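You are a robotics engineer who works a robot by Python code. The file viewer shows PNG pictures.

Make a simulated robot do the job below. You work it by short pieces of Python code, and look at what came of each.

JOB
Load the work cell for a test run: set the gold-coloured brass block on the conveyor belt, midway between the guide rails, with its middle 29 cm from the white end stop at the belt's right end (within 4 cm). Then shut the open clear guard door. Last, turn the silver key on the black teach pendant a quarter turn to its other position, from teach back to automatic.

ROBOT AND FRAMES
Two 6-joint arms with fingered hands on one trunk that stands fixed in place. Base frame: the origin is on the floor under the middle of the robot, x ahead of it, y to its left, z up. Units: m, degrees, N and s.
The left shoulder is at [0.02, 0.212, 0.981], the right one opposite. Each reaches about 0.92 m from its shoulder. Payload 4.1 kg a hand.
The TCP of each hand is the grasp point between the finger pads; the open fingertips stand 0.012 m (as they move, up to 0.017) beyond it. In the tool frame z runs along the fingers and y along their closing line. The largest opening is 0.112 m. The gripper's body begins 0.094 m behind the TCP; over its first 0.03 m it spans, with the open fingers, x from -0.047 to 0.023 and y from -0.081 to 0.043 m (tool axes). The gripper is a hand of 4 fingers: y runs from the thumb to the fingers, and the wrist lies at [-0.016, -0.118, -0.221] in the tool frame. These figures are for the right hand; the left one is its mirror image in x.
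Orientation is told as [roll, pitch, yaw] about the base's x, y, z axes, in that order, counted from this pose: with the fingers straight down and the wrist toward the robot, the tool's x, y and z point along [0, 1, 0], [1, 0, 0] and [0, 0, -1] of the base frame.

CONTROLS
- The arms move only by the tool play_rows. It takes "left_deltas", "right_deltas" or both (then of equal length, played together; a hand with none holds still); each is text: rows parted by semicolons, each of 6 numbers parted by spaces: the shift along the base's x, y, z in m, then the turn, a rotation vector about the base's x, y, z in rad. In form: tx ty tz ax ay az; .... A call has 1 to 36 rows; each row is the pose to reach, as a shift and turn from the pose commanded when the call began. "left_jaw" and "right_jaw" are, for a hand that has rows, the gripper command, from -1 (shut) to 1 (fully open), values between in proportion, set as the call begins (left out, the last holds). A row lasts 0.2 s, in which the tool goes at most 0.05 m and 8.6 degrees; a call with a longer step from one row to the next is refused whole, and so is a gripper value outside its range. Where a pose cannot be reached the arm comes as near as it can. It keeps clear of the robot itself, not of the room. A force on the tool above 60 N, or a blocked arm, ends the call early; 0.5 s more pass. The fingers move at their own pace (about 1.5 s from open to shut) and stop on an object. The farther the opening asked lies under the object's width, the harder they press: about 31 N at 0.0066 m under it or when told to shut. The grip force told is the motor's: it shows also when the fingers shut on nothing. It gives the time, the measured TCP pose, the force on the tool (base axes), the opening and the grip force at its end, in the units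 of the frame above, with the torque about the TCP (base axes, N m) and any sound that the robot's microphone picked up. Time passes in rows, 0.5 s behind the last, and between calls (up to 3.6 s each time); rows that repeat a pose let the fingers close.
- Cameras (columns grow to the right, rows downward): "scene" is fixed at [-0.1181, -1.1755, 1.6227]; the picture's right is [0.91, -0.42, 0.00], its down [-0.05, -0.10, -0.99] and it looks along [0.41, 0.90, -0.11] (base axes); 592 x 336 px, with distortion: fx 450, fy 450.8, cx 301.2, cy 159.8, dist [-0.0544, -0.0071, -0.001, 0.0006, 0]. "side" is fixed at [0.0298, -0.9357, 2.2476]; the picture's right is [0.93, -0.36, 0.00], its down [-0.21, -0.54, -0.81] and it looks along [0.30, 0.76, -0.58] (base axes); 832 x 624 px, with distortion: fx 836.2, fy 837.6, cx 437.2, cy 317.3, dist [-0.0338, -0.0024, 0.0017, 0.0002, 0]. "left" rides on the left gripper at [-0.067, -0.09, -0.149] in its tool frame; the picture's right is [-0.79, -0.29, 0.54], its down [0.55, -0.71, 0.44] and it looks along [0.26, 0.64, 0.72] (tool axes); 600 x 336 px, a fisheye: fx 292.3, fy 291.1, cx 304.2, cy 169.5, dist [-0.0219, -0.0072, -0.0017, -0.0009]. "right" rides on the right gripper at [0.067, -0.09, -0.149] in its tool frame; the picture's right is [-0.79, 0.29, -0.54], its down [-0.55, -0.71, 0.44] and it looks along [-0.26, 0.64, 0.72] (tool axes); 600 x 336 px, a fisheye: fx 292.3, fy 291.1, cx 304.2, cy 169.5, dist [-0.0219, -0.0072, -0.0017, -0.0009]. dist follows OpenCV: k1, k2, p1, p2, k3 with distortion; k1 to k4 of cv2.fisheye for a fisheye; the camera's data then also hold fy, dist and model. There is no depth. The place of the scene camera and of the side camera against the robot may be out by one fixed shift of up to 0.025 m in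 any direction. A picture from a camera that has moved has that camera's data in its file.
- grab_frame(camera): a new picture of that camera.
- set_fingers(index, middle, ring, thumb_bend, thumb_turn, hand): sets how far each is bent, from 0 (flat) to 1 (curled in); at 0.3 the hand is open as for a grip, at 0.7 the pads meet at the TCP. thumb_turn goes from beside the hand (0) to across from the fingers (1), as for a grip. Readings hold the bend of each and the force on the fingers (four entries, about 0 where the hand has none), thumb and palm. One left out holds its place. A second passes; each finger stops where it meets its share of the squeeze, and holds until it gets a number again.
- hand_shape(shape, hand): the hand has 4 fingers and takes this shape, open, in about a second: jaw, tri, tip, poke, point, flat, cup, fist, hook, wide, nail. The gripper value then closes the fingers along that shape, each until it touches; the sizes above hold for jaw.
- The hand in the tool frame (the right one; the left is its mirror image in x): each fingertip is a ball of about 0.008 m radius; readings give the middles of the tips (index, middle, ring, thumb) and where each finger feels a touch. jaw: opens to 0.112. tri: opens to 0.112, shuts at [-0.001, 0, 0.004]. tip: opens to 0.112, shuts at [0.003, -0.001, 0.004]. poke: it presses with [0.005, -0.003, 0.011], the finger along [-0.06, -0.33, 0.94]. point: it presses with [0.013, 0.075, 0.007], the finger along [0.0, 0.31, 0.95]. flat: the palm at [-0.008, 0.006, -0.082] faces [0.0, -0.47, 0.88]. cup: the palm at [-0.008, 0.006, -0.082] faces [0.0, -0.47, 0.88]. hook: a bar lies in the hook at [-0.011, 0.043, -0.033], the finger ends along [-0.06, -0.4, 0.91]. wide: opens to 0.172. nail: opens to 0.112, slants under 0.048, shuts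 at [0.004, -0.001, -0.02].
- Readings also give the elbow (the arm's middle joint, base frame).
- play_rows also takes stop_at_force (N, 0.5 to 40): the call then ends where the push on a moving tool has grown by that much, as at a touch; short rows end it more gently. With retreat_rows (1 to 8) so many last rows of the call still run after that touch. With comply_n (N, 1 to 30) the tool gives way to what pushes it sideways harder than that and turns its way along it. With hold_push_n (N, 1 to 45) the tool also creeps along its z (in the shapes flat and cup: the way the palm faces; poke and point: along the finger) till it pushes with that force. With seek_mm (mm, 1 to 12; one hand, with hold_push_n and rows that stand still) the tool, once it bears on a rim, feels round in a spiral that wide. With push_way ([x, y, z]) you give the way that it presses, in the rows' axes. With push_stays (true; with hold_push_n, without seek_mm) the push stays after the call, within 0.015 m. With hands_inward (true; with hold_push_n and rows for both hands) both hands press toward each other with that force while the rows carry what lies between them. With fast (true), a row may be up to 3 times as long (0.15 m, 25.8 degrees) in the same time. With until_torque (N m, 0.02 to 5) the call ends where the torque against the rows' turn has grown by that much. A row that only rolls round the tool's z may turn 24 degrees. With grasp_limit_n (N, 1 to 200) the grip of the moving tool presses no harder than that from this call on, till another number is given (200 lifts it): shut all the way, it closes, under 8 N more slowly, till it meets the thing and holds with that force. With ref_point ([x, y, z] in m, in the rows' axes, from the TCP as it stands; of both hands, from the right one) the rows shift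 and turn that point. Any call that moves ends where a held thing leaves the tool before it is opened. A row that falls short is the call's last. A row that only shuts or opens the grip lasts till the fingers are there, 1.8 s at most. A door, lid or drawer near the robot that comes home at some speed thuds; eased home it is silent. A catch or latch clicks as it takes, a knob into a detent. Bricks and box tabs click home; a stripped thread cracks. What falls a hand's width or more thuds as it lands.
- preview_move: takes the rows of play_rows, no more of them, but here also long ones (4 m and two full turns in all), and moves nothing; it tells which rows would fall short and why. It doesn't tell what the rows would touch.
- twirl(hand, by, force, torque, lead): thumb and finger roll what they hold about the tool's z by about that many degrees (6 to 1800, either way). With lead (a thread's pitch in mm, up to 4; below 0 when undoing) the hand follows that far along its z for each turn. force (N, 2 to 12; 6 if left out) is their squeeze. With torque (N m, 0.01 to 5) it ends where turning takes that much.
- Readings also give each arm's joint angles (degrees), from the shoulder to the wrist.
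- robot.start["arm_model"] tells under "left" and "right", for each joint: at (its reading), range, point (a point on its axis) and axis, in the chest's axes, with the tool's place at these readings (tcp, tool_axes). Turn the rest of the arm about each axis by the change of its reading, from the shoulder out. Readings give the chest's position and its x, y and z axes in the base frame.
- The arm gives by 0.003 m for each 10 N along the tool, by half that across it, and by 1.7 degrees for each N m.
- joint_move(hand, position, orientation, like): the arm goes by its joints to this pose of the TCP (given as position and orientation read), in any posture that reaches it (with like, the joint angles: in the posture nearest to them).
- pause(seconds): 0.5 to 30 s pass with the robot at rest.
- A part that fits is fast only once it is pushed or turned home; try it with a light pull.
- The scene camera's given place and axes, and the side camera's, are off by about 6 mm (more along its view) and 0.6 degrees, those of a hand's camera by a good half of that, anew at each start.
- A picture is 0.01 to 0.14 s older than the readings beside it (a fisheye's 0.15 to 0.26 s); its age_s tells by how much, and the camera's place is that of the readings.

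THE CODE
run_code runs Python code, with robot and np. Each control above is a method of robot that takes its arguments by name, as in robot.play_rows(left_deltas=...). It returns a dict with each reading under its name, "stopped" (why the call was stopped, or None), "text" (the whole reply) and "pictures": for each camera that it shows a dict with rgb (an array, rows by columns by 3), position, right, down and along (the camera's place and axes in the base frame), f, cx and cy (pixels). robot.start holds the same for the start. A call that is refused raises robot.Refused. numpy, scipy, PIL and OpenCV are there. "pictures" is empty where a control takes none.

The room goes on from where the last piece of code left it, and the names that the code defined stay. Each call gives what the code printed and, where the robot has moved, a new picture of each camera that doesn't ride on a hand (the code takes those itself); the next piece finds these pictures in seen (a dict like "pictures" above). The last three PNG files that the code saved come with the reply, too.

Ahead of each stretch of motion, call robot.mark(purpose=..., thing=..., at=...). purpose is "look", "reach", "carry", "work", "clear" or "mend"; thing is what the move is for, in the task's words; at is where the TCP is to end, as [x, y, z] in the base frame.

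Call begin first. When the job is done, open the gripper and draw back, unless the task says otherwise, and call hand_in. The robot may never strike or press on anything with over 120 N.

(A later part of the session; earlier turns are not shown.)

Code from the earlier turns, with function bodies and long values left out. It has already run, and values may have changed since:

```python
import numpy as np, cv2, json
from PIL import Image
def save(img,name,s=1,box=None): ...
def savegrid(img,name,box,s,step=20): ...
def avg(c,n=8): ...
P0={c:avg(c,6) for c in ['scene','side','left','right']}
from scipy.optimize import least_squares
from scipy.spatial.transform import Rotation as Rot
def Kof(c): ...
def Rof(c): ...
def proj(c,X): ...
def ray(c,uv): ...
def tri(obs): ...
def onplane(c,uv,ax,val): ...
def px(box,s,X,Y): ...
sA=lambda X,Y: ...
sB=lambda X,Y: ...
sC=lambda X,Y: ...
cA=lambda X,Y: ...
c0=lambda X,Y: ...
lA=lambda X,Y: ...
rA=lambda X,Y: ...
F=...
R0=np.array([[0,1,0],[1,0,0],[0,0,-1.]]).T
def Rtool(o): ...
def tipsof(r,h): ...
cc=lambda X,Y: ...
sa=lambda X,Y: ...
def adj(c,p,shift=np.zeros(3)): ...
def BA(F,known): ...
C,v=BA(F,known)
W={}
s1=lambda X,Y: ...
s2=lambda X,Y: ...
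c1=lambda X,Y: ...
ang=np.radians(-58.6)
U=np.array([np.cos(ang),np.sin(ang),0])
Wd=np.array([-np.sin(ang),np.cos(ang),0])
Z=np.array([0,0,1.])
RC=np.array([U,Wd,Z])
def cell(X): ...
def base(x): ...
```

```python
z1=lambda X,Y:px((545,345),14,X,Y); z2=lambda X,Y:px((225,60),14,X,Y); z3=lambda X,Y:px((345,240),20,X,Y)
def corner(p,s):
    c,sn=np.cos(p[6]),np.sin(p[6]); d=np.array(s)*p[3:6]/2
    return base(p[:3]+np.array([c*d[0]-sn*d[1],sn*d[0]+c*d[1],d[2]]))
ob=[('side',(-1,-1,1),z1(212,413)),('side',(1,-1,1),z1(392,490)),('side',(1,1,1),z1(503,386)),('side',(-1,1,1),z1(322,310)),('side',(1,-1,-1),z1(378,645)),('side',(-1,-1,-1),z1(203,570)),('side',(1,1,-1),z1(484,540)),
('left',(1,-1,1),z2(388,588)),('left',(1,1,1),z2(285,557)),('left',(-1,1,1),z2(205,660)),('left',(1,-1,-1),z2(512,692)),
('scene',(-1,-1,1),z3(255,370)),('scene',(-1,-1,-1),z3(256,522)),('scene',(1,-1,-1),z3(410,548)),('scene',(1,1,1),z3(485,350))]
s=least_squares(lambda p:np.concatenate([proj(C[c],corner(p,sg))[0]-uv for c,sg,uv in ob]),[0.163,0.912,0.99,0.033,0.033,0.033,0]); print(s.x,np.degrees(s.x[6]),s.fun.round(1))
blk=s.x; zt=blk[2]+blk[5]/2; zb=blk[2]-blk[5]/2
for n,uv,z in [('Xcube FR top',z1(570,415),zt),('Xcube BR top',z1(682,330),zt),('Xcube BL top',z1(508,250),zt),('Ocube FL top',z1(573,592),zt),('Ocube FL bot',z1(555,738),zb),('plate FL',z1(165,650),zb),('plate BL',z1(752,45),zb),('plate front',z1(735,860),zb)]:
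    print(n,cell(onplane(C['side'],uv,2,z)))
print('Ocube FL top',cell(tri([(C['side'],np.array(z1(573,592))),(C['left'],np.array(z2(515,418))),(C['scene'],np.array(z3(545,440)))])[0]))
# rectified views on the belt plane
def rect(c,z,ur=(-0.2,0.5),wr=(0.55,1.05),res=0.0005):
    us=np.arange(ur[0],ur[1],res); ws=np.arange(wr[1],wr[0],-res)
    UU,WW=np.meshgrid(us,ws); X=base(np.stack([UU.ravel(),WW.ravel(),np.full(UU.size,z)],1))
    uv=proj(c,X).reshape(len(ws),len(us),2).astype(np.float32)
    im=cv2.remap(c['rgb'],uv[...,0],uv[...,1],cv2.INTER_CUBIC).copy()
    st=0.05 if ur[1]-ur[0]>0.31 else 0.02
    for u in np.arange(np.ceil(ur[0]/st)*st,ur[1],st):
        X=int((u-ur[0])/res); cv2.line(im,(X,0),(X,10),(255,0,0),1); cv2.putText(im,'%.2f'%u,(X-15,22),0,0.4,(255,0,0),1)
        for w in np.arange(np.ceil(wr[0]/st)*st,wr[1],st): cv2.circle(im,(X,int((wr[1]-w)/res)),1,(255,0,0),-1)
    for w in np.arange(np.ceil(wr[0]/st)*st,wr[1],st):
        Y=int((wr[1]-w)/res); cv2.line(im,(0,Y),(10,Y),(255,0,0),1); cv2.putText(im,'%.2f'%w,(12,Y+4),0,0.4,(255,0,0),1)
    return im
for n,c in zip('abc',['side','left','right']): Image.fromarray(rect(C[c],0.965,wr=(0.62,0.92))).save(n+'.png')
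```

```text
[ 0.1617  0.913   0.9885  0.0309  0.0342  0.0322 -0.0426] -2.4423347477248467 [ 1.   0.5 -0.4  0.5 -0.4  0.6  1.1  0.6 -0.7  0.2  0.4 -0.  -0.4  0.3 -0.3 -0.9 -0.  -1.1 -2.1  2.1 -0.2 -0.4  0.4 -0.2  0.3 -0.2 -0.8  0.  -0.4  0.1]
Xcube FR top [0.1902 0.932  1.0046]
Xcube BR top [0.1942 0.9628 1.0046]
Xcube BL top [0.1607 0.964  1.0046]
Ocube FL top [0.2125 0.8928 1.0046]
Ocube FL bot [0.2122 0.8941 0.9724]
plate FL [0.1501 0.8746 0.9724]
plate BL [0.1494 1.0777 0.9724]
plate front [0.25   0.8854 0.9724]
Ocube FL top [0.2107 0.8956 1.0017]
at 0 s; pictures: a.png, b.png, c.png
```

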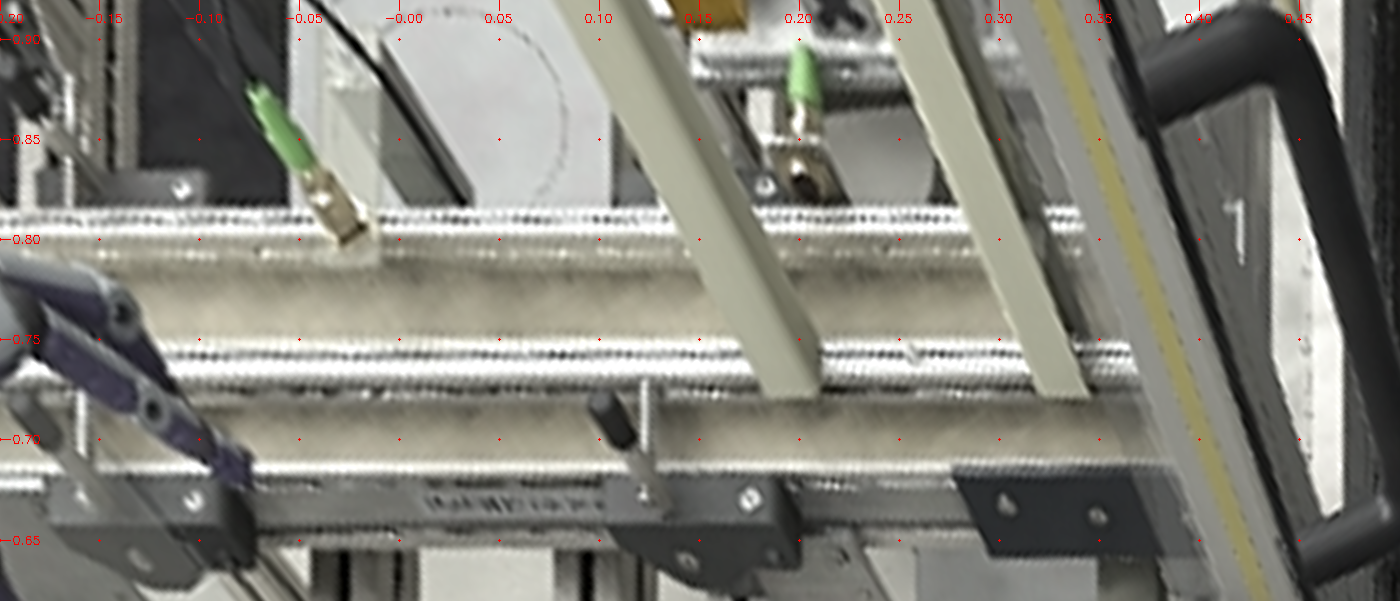

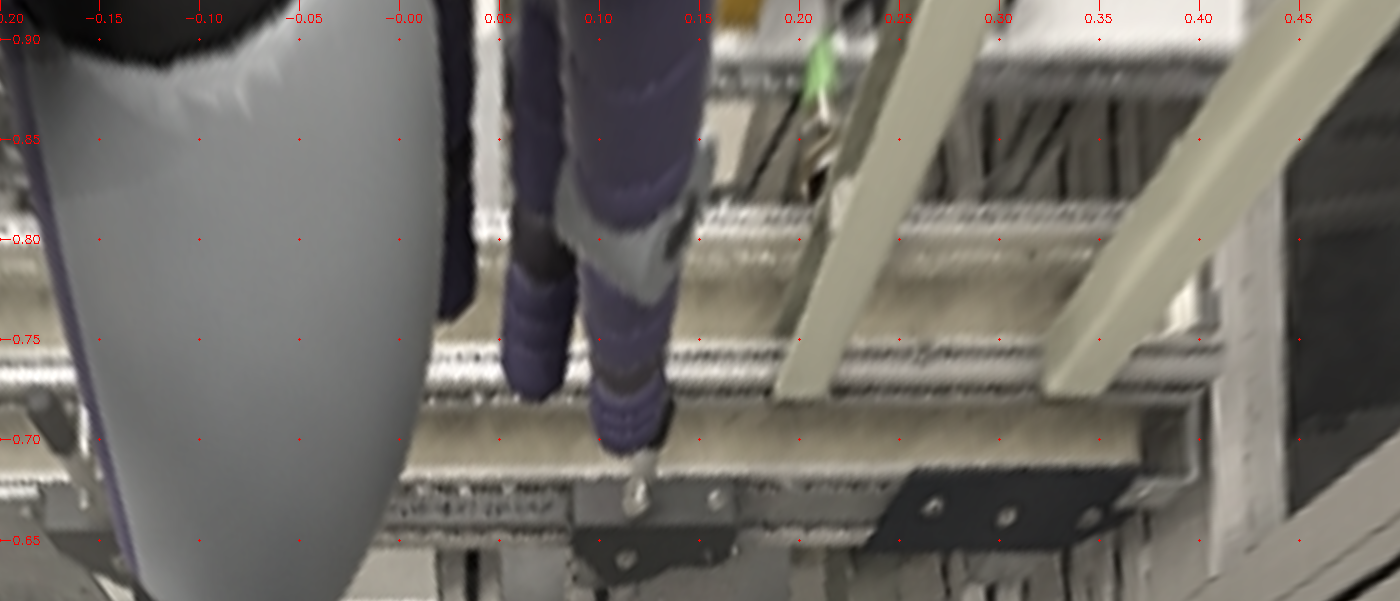

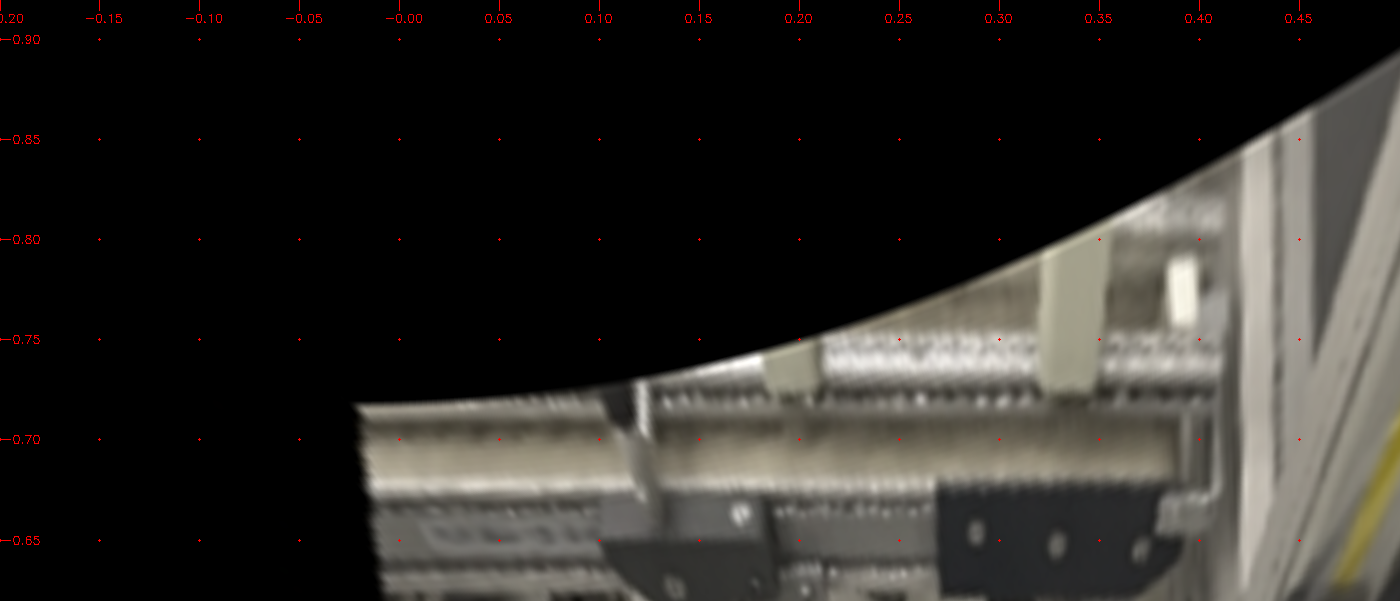

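```python
AM=robot.start['arm_model']; CH=np.array([0.0,0.0,0.981])
IDX=[0,1,3,4,5,6]
def rotm(a,t):
    a=np.array(a)/np.linalg.norm(a); K=np.array([[0,-a[2],a[1]],[a[2],0,-a[0]],[-a[1],a[0],0]])
    return np.eye(3)+np.sin(t)*K+(1-np.cos(t))*K@K
def fk(h,q,full=False):
    m=AM[h]; R=np.eye(3); t=np.zeros(3); Ts=[]; pts=[]; axs=[]
    for i in range(7):
        if i!=2:
            p=np.array(m['point'][i]); Ri=rotm(m['axis'][i],np.radians(q[i]-m['at'][i]))
            axs.append(R@np.array(m['axis'][i])); pts.append(R@p+t+CH)
            t=R@(p-Ri@p)+t; R=R@Ri
        Ts.append((R,t+CH))
    pos=R@np.array(m['tcp'])+t+CH; Rt=R@np.array(m['tool_axes']).T
    return (pos,Rt,Ts,np.array(pts),np.array(axs)) if full else (pos,Rt)
def ik(h,pos,Rt,q0,it=60):
    q=np.array(q0,float); rg=np.array(AM[h]['range'])
    for k in range(it):
        p,R,Ts,pts,axs=fk(h,q,True)
        e=np.concatenate([pos-p,0.3*Rot.from_matrix(Rt@R.T).as_rotvec()])
        if np.linalg.norm(e)<1e-5: break
        J=np.concatenate([np.cross(axs,p-pts).T,0.3*axs.T])
        dq=J.T@np.linalg.solve(J@J.T+1e-5*np.eye(6),e)
        n=np.abs(dq).max()
        if n>0.3: dq*=0.3/n
        q[IDX]+=np.degrees(dq); q=np.clip(q,rg[:,0],rg[:,1])
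    p,R=fk(h,q); e=np.concatenate([pos-p,0.3*Rot.from_matrix(Rt@R.T).as_rotvec()])
    return q,np.linalg.norm(e)
def allik(h,pos,Rt,n=25,seed=0):
    rs=np.random.RandomState(seed); rg=np.array(AM[h]['range']); out=[]
    for i in range(n):
        q0=rg[:,0]+rs.rand(7)*(rg[:,1]-rg[:,0])
        q,e=ik(h,pos,Rt,q0)
        if e<1e-3 and not any(np.abs(q-o).max()<3 for o in out): out.append(q)
    return out
def skel(h,q):
    p,R,Ts,pts,axs=fk(h,q,True)
    sh,el,j5,j6,j7=pts[1],pts[2],pts[3],pts[4],pts[5]
    fe=j5+axs[3]*np.dot(j6-j5,axs[3])
    return dict(sh=sh,el=el,j5=j5,fe=fe,j6=j6,j7=j7,tcp=p,R=R,axs=axs)
def Rb(p,yaw,roll=0):
    # closing line along +u, fingers point along +w pitched down by p
    Rc=np.array([[0,0,1],[1,0,0],[0,1,0.]]).T  # columns x,y,z in cell axes
    Rc=rotm([0,0,1],np.radians(yaw))@rotm([1,0,0],-np.radians(p))@Rc@rotm([0,0,1],np.radians(roll))
    return RC.T@Rc
def eul(R): return Rot.from_matrix(R@R0.T).as_euler('xyz',degrees=True)
qL=np.array(robot.start['left_joint angles']); qR=np.array(robot.start['right_joint angles'])
im=cv2.resize(P0['side']['rgb'],None,fx=3,fy=3,interpolation=cv2.INTER_CUBIC).copy()
for h,q in (('left',qL),('right',qR)):
    S=skel(h,q); ks=['sh','el','j5','fe','j6','j7','tcp']
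    uv=(proj(C['side'],[S[k] for k in ks])+0.5)*3
    for k,a in zip(ks,uv):
        d=np.dot(S[k]-C['side']['position'],C['side']['along'])
        cv2.circle(im,tuple(a.astype(int)),int(0.04*836*3/d),(255,0,0),1); cv2.circle(im,tuple(a.astype(int)),3,(255,0,0),-1)
Image.fromarray(im[750:,300:1700]).save('a.png')
for nm,T in (('pick',[0.162,0.908,0.993]),('place',[0.10,0.765,0.97])):
  for p in (20,30,35,40):
    for yaw in (0,15):
        for q in allik('left',base(T),Rb(p,yaw),n=14):
            S=skel('left',q); print(nm,p,yaw,q.round(0),{k:cell(S[k]).round(3).tolist() for k in ('el','fe','j6')})
```

```text
pick 20 0 [   2.   56.    0.   45.   23.    7. -122.] {'el': [-0.059, 0.445, 1.145], 'fe': [0.086, 0.687, 1.127], 'j6': [0.044, 0.706, 1.084]}
pick 20 0 [  2.  54.   0.  59. -28.  -7. -72.] {'el': [-0.066, 0.442, 1.154], 'fe': [0.091, 0.665, 1.078], 'j6': [0.044, 0.706, 1.084]}
pick 20 15 [   7.   56.    0.   58. -155.   13.   59.] {'el': [-0.084, 0.458, 1.132], 'fe': [0.054, 0.69, 1.043], 'j6': [0.1, 0.682, 1.084]}
pick 20 15 [  5.  58.   0.  38. 127.  -9. 136.] {'el': [-0.069, 0.458, 1.124], 'fe': [0.056, 0.712, 1.118], 'j6': [0.1, 0.682, 1.084]}
pick 30 0 [  11.   57.    0.   50. -132.  -14.   36.] {'el': [-0.1, 0.466, 1.123], 'fe': [0.015, 0.718, 1.063], 'j6': [0.044, 0.725, 1.118]}
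pick 30 0 [  1.  60.   0.  33.   3.  22. -97.] {'el': [-0.043, 0.449, 1.125], 'fe': [0.094, 0.696, 1.143], 'j6': [0.044, 0.725, 1.118]}
pick 30 15 [   3.   57.    0.   56. -105.   10.   16.] {'el': [-0.064, 0.45, 1.138], 'fe': [0.087, 0.676, 1.061], 'j6': [0.095, 0.7, 1.118]}
pick 30 15 [  7.  61.   0.  31. 162. -19. 107.] {'el': [-0.071, 0.466, 1.105], 'fe': [0.039, 0.727, 1.116], 'j6': [0.095, 0.7, 1.118]}
pick 35 0 [  12.   67.    0.   18. -162.  -36.   69.] {'el': [-0.08, 0.482, 1.058], 'fe': [-0.003, 0.752, 1.095], 'j6': [0.044, 0.736, 1.133]}
pick 35 15 [ -2.  61.   0.  42. -49.  18. -35.] {'el': [-0.029, 0.442, 1.126], 'fe': [0.132, 0.673, 1.104], 'j6': [0.092, 0.711, 1.133]}
place 20 0 [ 14.  34.   0.  96. 144.  26. 109.] {'el': [-0.183, 0.404, 1.232], 'fe': [-0.065, 0.603, 1.068], 'j6': [-0.018, 0.563, 1.061]}
place 20 0 [  0.  33.   0. 105.  -3. -31. -97.] {'el': [-0.134, 0.38, 1.255], 'fe': [0.032, 0.53, 1.081], 'j6': [-0.018, 0.563, 1.061]}
place 20 15 [  -6.   36.    0.   97.   33.  -35. -122.] {'el': [-0.102, 0.377, 1.251], 'fe': [0.084, 0.532, 1.103], 'j6': [0.038, 0.539, 1.061]}
place 30 0 [  9.  33.   0.  84.  99.   8. 164.] {'el': [-0.165, 0.393, 1.245], 'fe': [-0.032, 0.621, 1.142], 'j6': [-0.018, 0.582, 1.095]}
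place 30 0 [ -0.  32.   0.  98.  -1. -15. -92.] {'el': [-0.138, 0.375, 1.26], 'fe': [0.032, 0.55, 1.116], 'j6': [-0.018, 0.582, 1.095]}
place 30 15 [  -3.   35.    0.   87.   56.  -19. -141.] {'el': [-0.117, 0.378, 1.254], 'fe': [0.063, 0.569, 1.149], 'j6': [0.033, 0.557, 1.095]}
place 35 0 [ -0.  32.   0.  94.  -1.  -7. -89.] {'el': [-0.138, 0.375, 1.26], 'fe': [0.032, 0.561, 1.131], 'j6': [-0.018, 0.593, 1.11]}
place 35 0 [   2.   33.    0.   85.   42.    3. -133.] {'el': [-0.142, 0.381, 1.255], 'fe': [0.019, 0.595, 1.161], 'j6': [-0.018, 0.593, 1.111]}
place 35 15 [   1.   34.    0.   82.   85.  -12. -169.] {'el': [-0.132, 0.384, 1.25], 'fe': [0.032, 0.599, 1.165], 'j6': [0.03, 0.568, 1.111]}
place 40 0 [  0.  33.   0.  87.   9.   3. -96.] {'el': [-0.136, 0.378, 1.257], 'fe': [0.032, 0.581, 1.154], 'j6': [-0.018, 0.606, 1.125]}
place 40 0 [  0.  32.   0.  93. -16.  -2. -71.] {'el': [-0.139, 0.376, 1.259], 'fe': [0.029, 0.566, 1.132], 'j6': [-0.018, 0.606, 1.125]}
place 40 15 [   9.   33.    0.   97. -160.   12.   76.] {'el': [-0.164, 0.393, 1.244], 'fe': [-0.025, 0.586, 1.09], 'j6': [0.027, 0.581, 1.125]}
place 40 15 [  6.  34.   0.  80. 123.  -8. 154.] {'el': [-0.149, 0.393, 1.243], 'fe': [-0.006, 0.622, 1.158], 'j6': [0.027, 0.581, 1.125]}
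at 0 s; pictures: a.png
```

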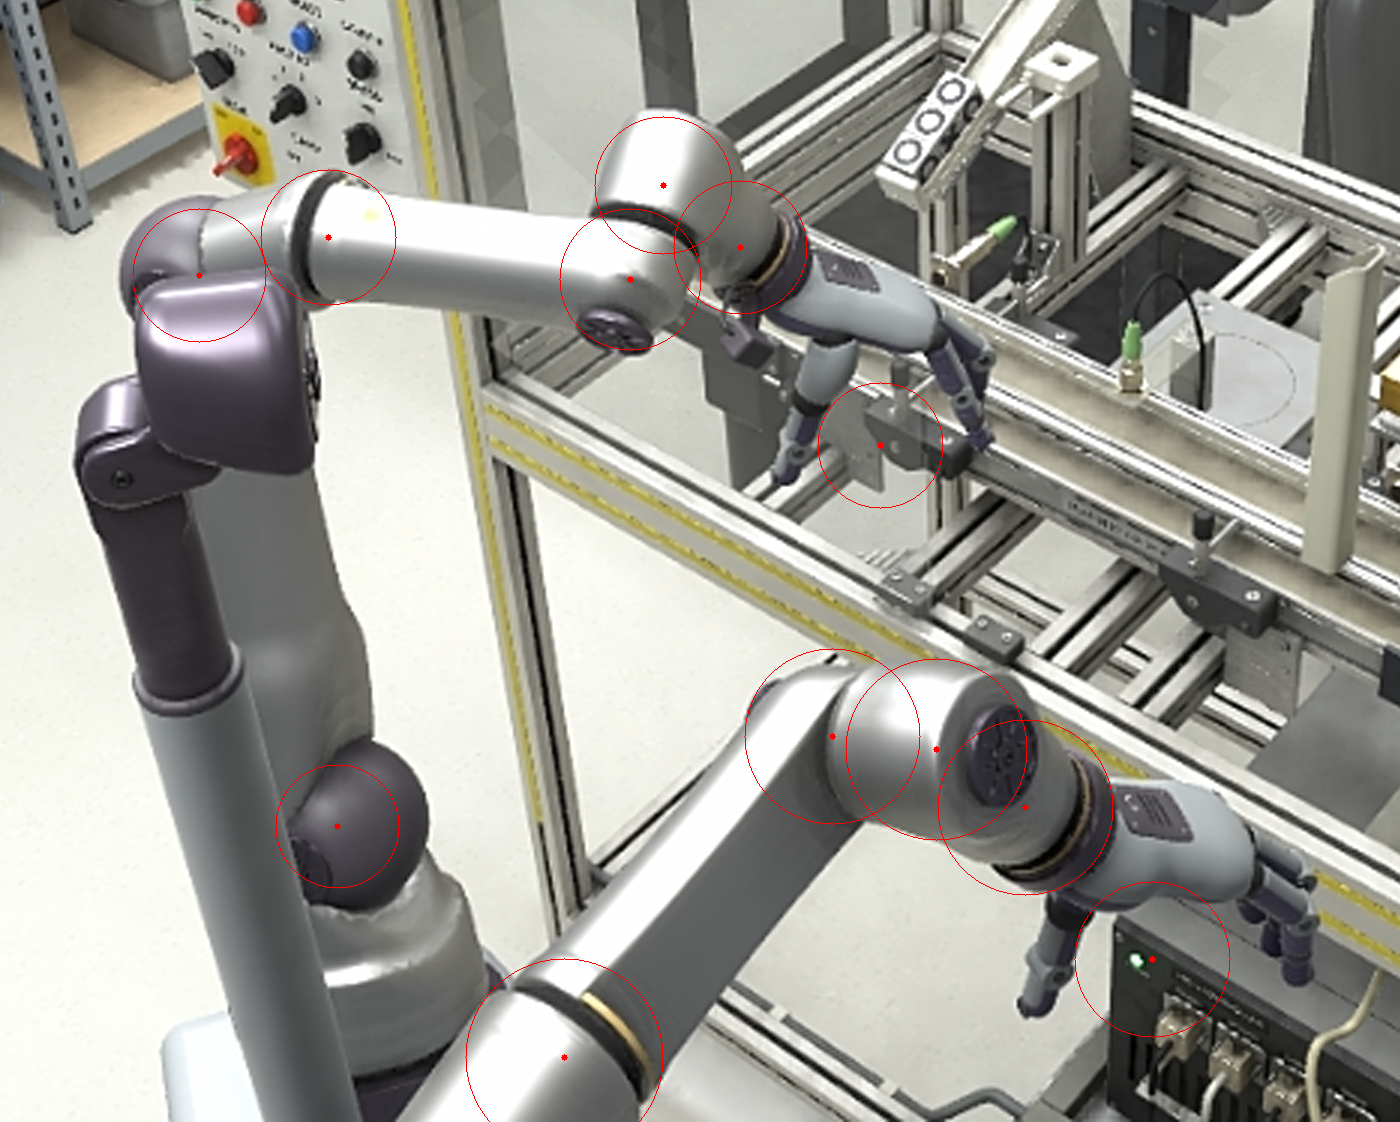

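```python
def T2(**o):
    X,r=tri([(C[c],np.array(uv)) for c,uv in o.items()]); return X,r
for n,uv,z in [('p2 FL',z1(838,232),1.243),('p2 BL',z1(935,130),1.243),('p1 FL',sA(515,211),1.225),('p1 FR',sA(578,197),1.243),('p1 BR',sA(606,165),1.243)]:
    print(n,cell(onplane(C['side'],uv,2,z)))
for n,uv in [('p1 FL',sA(515,211)),('p1 FR',sA(578,197)),('p2 FL',z1(838,232))]:
    d=ray(C['side'],uv); t=(0.72-C['side']['position']@Wd)/(d@Wd); print(n,'on w=.72',cell(C['side']['position']+t*d))
X,r=T2(side=sA(598,160),scene=cA(394,140),left=lA(118,62)); print('p1 BR top',cell(X),r)
X,r=T2(side=sA(578,197),scene=cA(368,147),left=lA(168,30)); print('p1 FR top',cell(X),r)
X,r=T2(side=sA(290,300),scene=cc(825,435)); print('bracket top',cell(X),r)
X,r=T2(side=sA(240,205),scene=cc(815,345)); print('cable top~',cell(X),r)
for z in (0.99,1.0,1.01): print('sensor nut',z,cell(onplane(C['side'],sA(186,400),2,z)))
X,r=T2(side=(175,372),scene=(155,141)); print('head',X,r)
X,r=T2(side=(165,482),scene=(138,216)); print('neck',X,r)
pr=np.array(robot.start['right_position']); Rr=Rtool(robot.start['right_orientation'])
b8=lambda X,Y:px((420,500),8,X,Y)
for n,o in dict(ringPIP=dict(side=b8(927,462),scene=cc(1122,520)),ringMCP=dict(side=b8(795,335),scene=cc(1022,395)),thumbIP=dict(side=b8(262,605),scene=cc(683,642)),thumbMCP=dict(side=b8(292,445),scene=cc(702,500))).items():
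    X,r=T2(**o); print(n,(X-pr)@Rr,r.round(1))
# profile across the belt in each camera
import matplotlib
```

```text
p2 FL [0.3221 0.719  1.243 ]
p2 BL [0.3221 0.7469 1.243 ]
p1 FL [0.1855 0.7209 1.225 ]
p1 FR [0.2118 0.7226 1.243 ]
p1 BR [0.2099 0.7475 1.243 ]
p1 FL on w=.72 [0.186  0.72   1.2257]
p1 FR on w=.72 [0.2131 0.72   1.2452]
p2 FL on w=.72 [0.3217 0.72   1.2421]
p1 BR top [0.2039 0.7531 1.2393] [ 0.2604  0.0481 -0.5246  0.4555 -0.1715 -0.135 ]
p1 FR top [0.2098 0.724  1.2412] [-0.5615  0.0125  0.9989  0.6309 -0.2467 -0.1832]
bracket top [0.005  0.8435 1.015 ] [-0.2747 -0.0249  0.4923  0.0183]
cable top~ [-0.0245  0.8517  1.0515] [ 1.8338  0.1614 -3.3185 -0.1336]
sensor nut 0.99 [-0.0082  0.7798  0.99  ]
sensor nut 1.0 [-0.0015  0.7699  1.    ]
sensor nut 1.01 [0.0051 0.76   1.01  ]
head [ 0.0223 -0.012   1.5304] [-0.3322 -0.0029  0.6181  0.0974]
neck [-0.0265 -0.0174  1.3448] [-0.3853 -0.0012  0.6623  0.1022]
ringPIP [-0.0415  0.0627 -0.0486] [-0.1 -0.   0.2  0. ]
ringMCP [-0.032   0.0375 -0.085 ] [-0.4 -0.   0.8  0. ]
thumbIP [-0.0058 -0.0548 -0.0201] [-0.1 -0.   0.1  0. ]
thumbMCP [-0.0018 -0.0475 -0.0581] [-0. -0.  0.  0.]
Traceback (most recent call last):
  File "code12", line 20, in <module>
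    import matplotlib
ModuleNotFoundError: No module named 'matplotlib'
at 0 s; pictures: none, as the robot has not moved
```

```python
savegrid(P0['side']['rgb'],'a.png',(450,345,550,460),10,10)
savegrid(P0['right']['rgb'],'b.png',(150,0,240,55),14,10)
savegrid(P0['left']['rgb'],'c.png',(300,25,400,100),13,10)
```

```text
at 0 s; pictures: a.png, b.png, c.png
```

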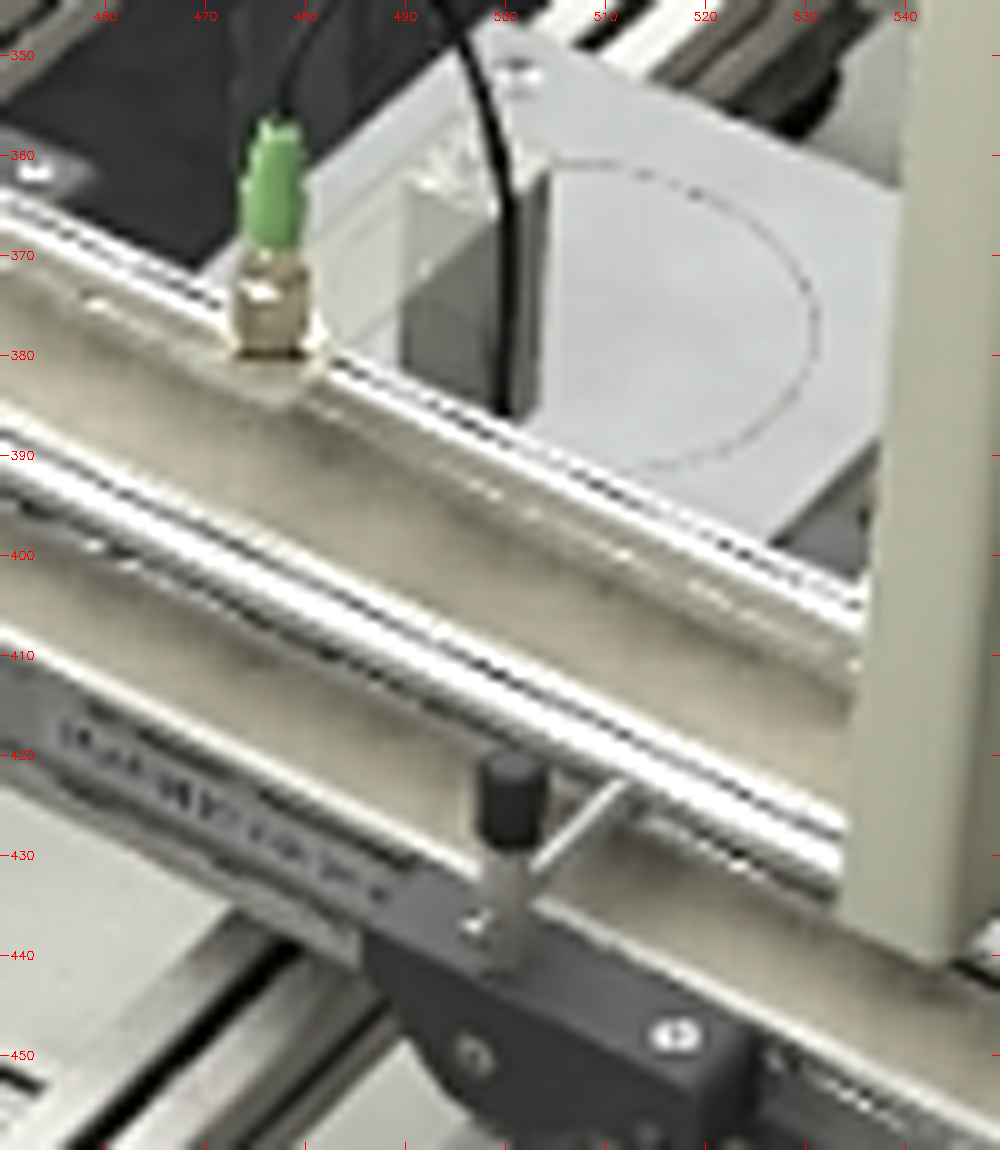

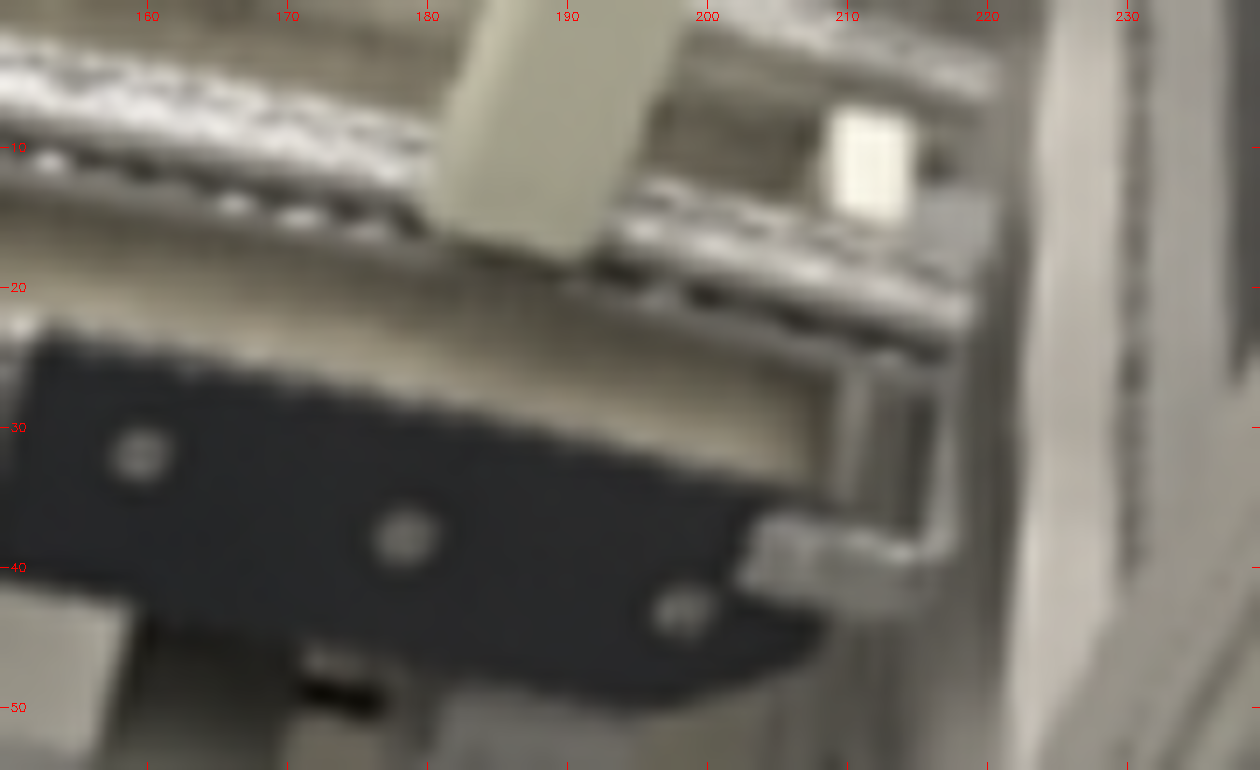

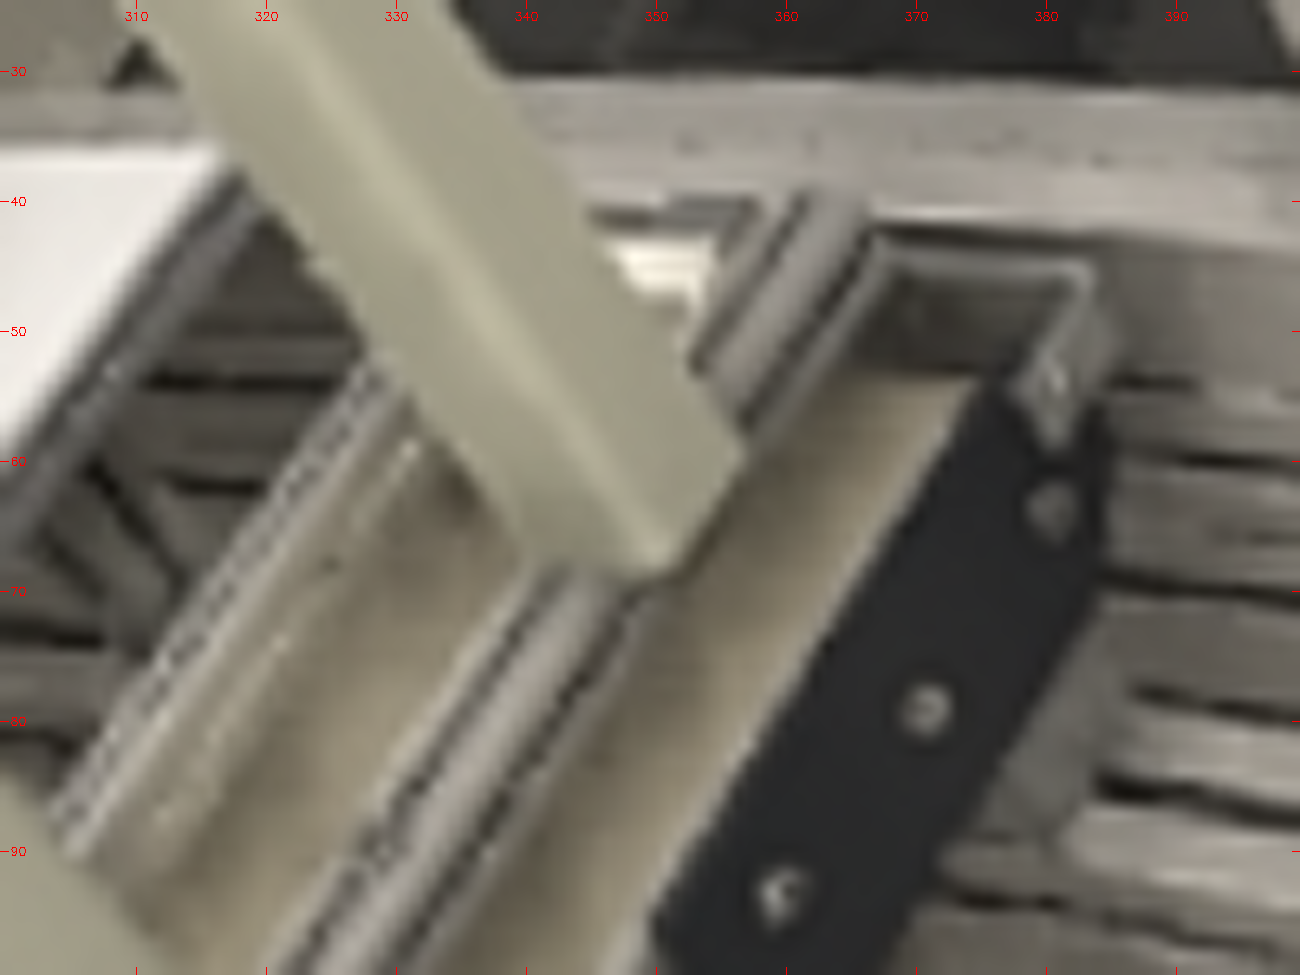

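```python
def prof(c,z,u0,u1,wr=(0.64,0.88),res=0.0002):
    us=np.linspace(u0,u1,60); ws=np.arange(wr[0],wr[1],res)
    WW,UU=np.meshgrid(ws,us); X=base(np.stack([UU.ravel(),WW.ravel(),np.full(UU.size,z)],1))
    uv=proj(c,X).reshape(len(us),len(ws),2).astype(np.float32)
    return cv2.remap(c['rgb'],uv[...,0],uv[...,1],cv2.INTER_CUBIC).mean(0)
rows=[]
for z in (0.965,0.972):
  for c,u0,u1 in (('side',0.03,0.1),('side',0.22,0.28),('left',0.265,0.31),('right',0.28,0.315),('right',0.36,0.38),('scene',0.22,0.28),('scene',-0.14,-0.06)):
    pr_=prof(C[c],z,u0,u1); r=np.tile(pr_[None],(50,1,1)).astype(np.uint8).copy(); cv2.putText(r,'%s %.3f'%(c,z),(2,14),0,0.5,(255,0,0),1); rows.append(r)
  ax=np.full((24,rows[0].shape[1],3),255,np.uint8)
  for w in np.arange(0.65,0.88,0.01):
    X=int((w-0.64)/0.0002); cv2.line(ax,(X,0),(X,8),(0,0,0),1); cv2.putText(ax,'%.2f'%w,(X-15,20),0,0.4,(0,0,0),1)
  rows.append(ax)
Image.fromarray(np.vstack(rows)).save('a.png')
for c in C: print(c,cell(C[c]['position']))
```

```text
side [ 0.8199 -0.4588  2.2358]
scene [ 0.9474 -0.7111  1.6089]
left [0.0352 0.3354 1.3311]
right [0.2846 0.1867 1.3306]
at 0 s; pictures: a.png
```

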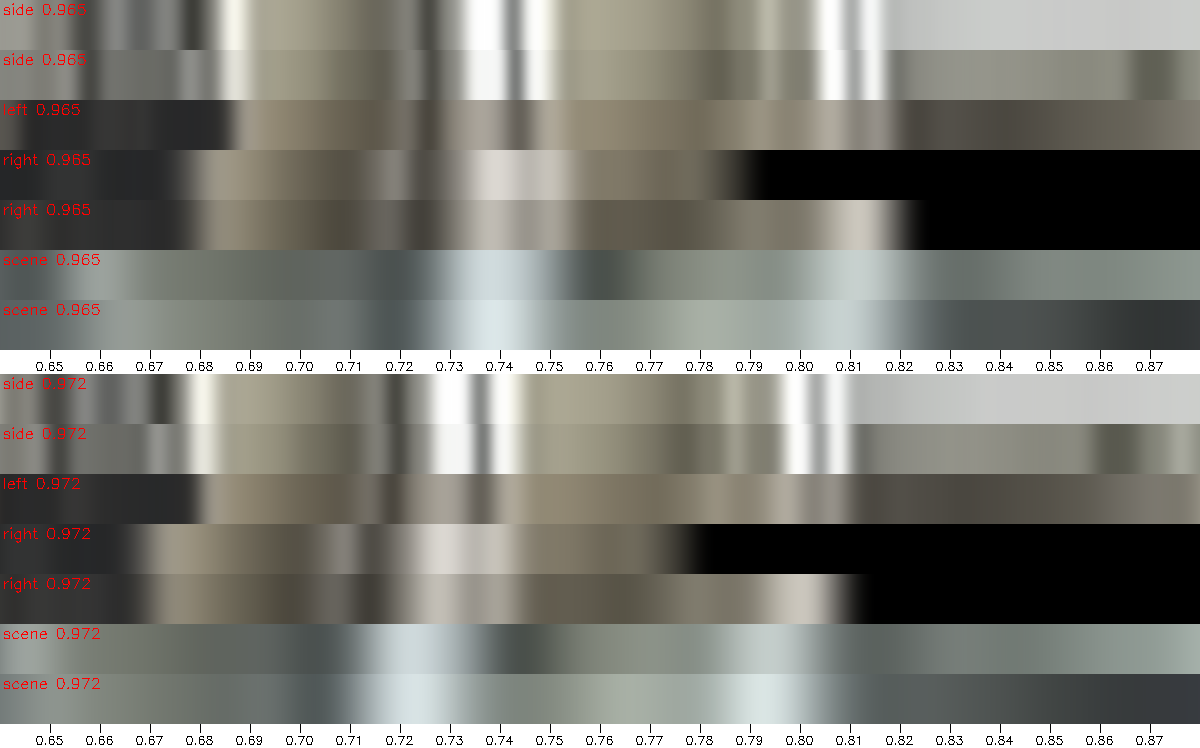

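```python
robot.mark(purpose='reach',thing='brass block',at=base([0.161,0.911,0.997]).round(3).tolist())
r=robot.hand_shape(shape='tip',hand='left'); print(r['text'])
P1={c:avg(c,4) for c in ['side','left']}
savegrid(P1['side']['rgb'],'a.png',(290,280,450,430),7,10)
save(P1['left']['rgb'],'b.png',2)
```

```text
time_s: 0.9
left_position: [0.3948, 0.2115, 1.1828]
left_orientation: [0.0, 0.0, 0.0]
left_force: [-0.6, 0.5, 0.3]
left_wrist_torque: [-0.02, 0.01, 0.01]
left_opening: 0.1085
left_gripper_force: 0.0
left_shape: tip
left_bend: [0.31, 0.9, 0.89, 0.3, 0.97]
left_finger forces: [0.0, 0.1, 0.0, 0.0, 0.0, 0.1]
left_fingertips: [[-0.0122, 0.063, 0.0038], [0.0115, -0.0149, -0.0341], [0.0268, -0.0181, -0.0371], [-0.0001, -0.0637, 0.0015]]
left_joint angles: [-36.4, -6.6, 0.0, 106.0, -40.0, 63.9, 42.4]
left_elbow: [0.0119, 0.3446, 1.3305]
right_position: [0.3953, -0.2112, 1.1824]
right_orientation: [0.0, 0.0, 0.1]
right_force: [-1.0, 0.0, 0.5]
right_wrist_torque: [0.0, 0.0, 0.03]
right_opening: 0.1113
right_gripper_force: 0.1
right_shape: jaw
right_bend: [0.3, 0.3, 0.3, 0.3, 0.97]
right_finger forces: [0.1, 0.0, 0.0, 0.0, 0.0, 0.1]
right_fingertips: [[0.0127, 0.0642, 0.0038], [-0.0104, 0.0634, 0.0039], [-0.0335, 0.0641, 0.0], [0.0004, -0.0635, 0.0018]]
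right_joint angles: [-36.4, -6.5, 0.0, 105.9, -39.9, 63.8, 42.3]
right_elbow: [0.0143, -0.3457, 1.3307]
chest position: [0.0003, 0.0005, 0.9807]
chest axes: [[1.0, 0.0, 0.0], [0.0, 1.0, 0.0], [0.0, 0.0, 1.0]]
at 1 s; pictures: scene, side, a.png, b.png
```

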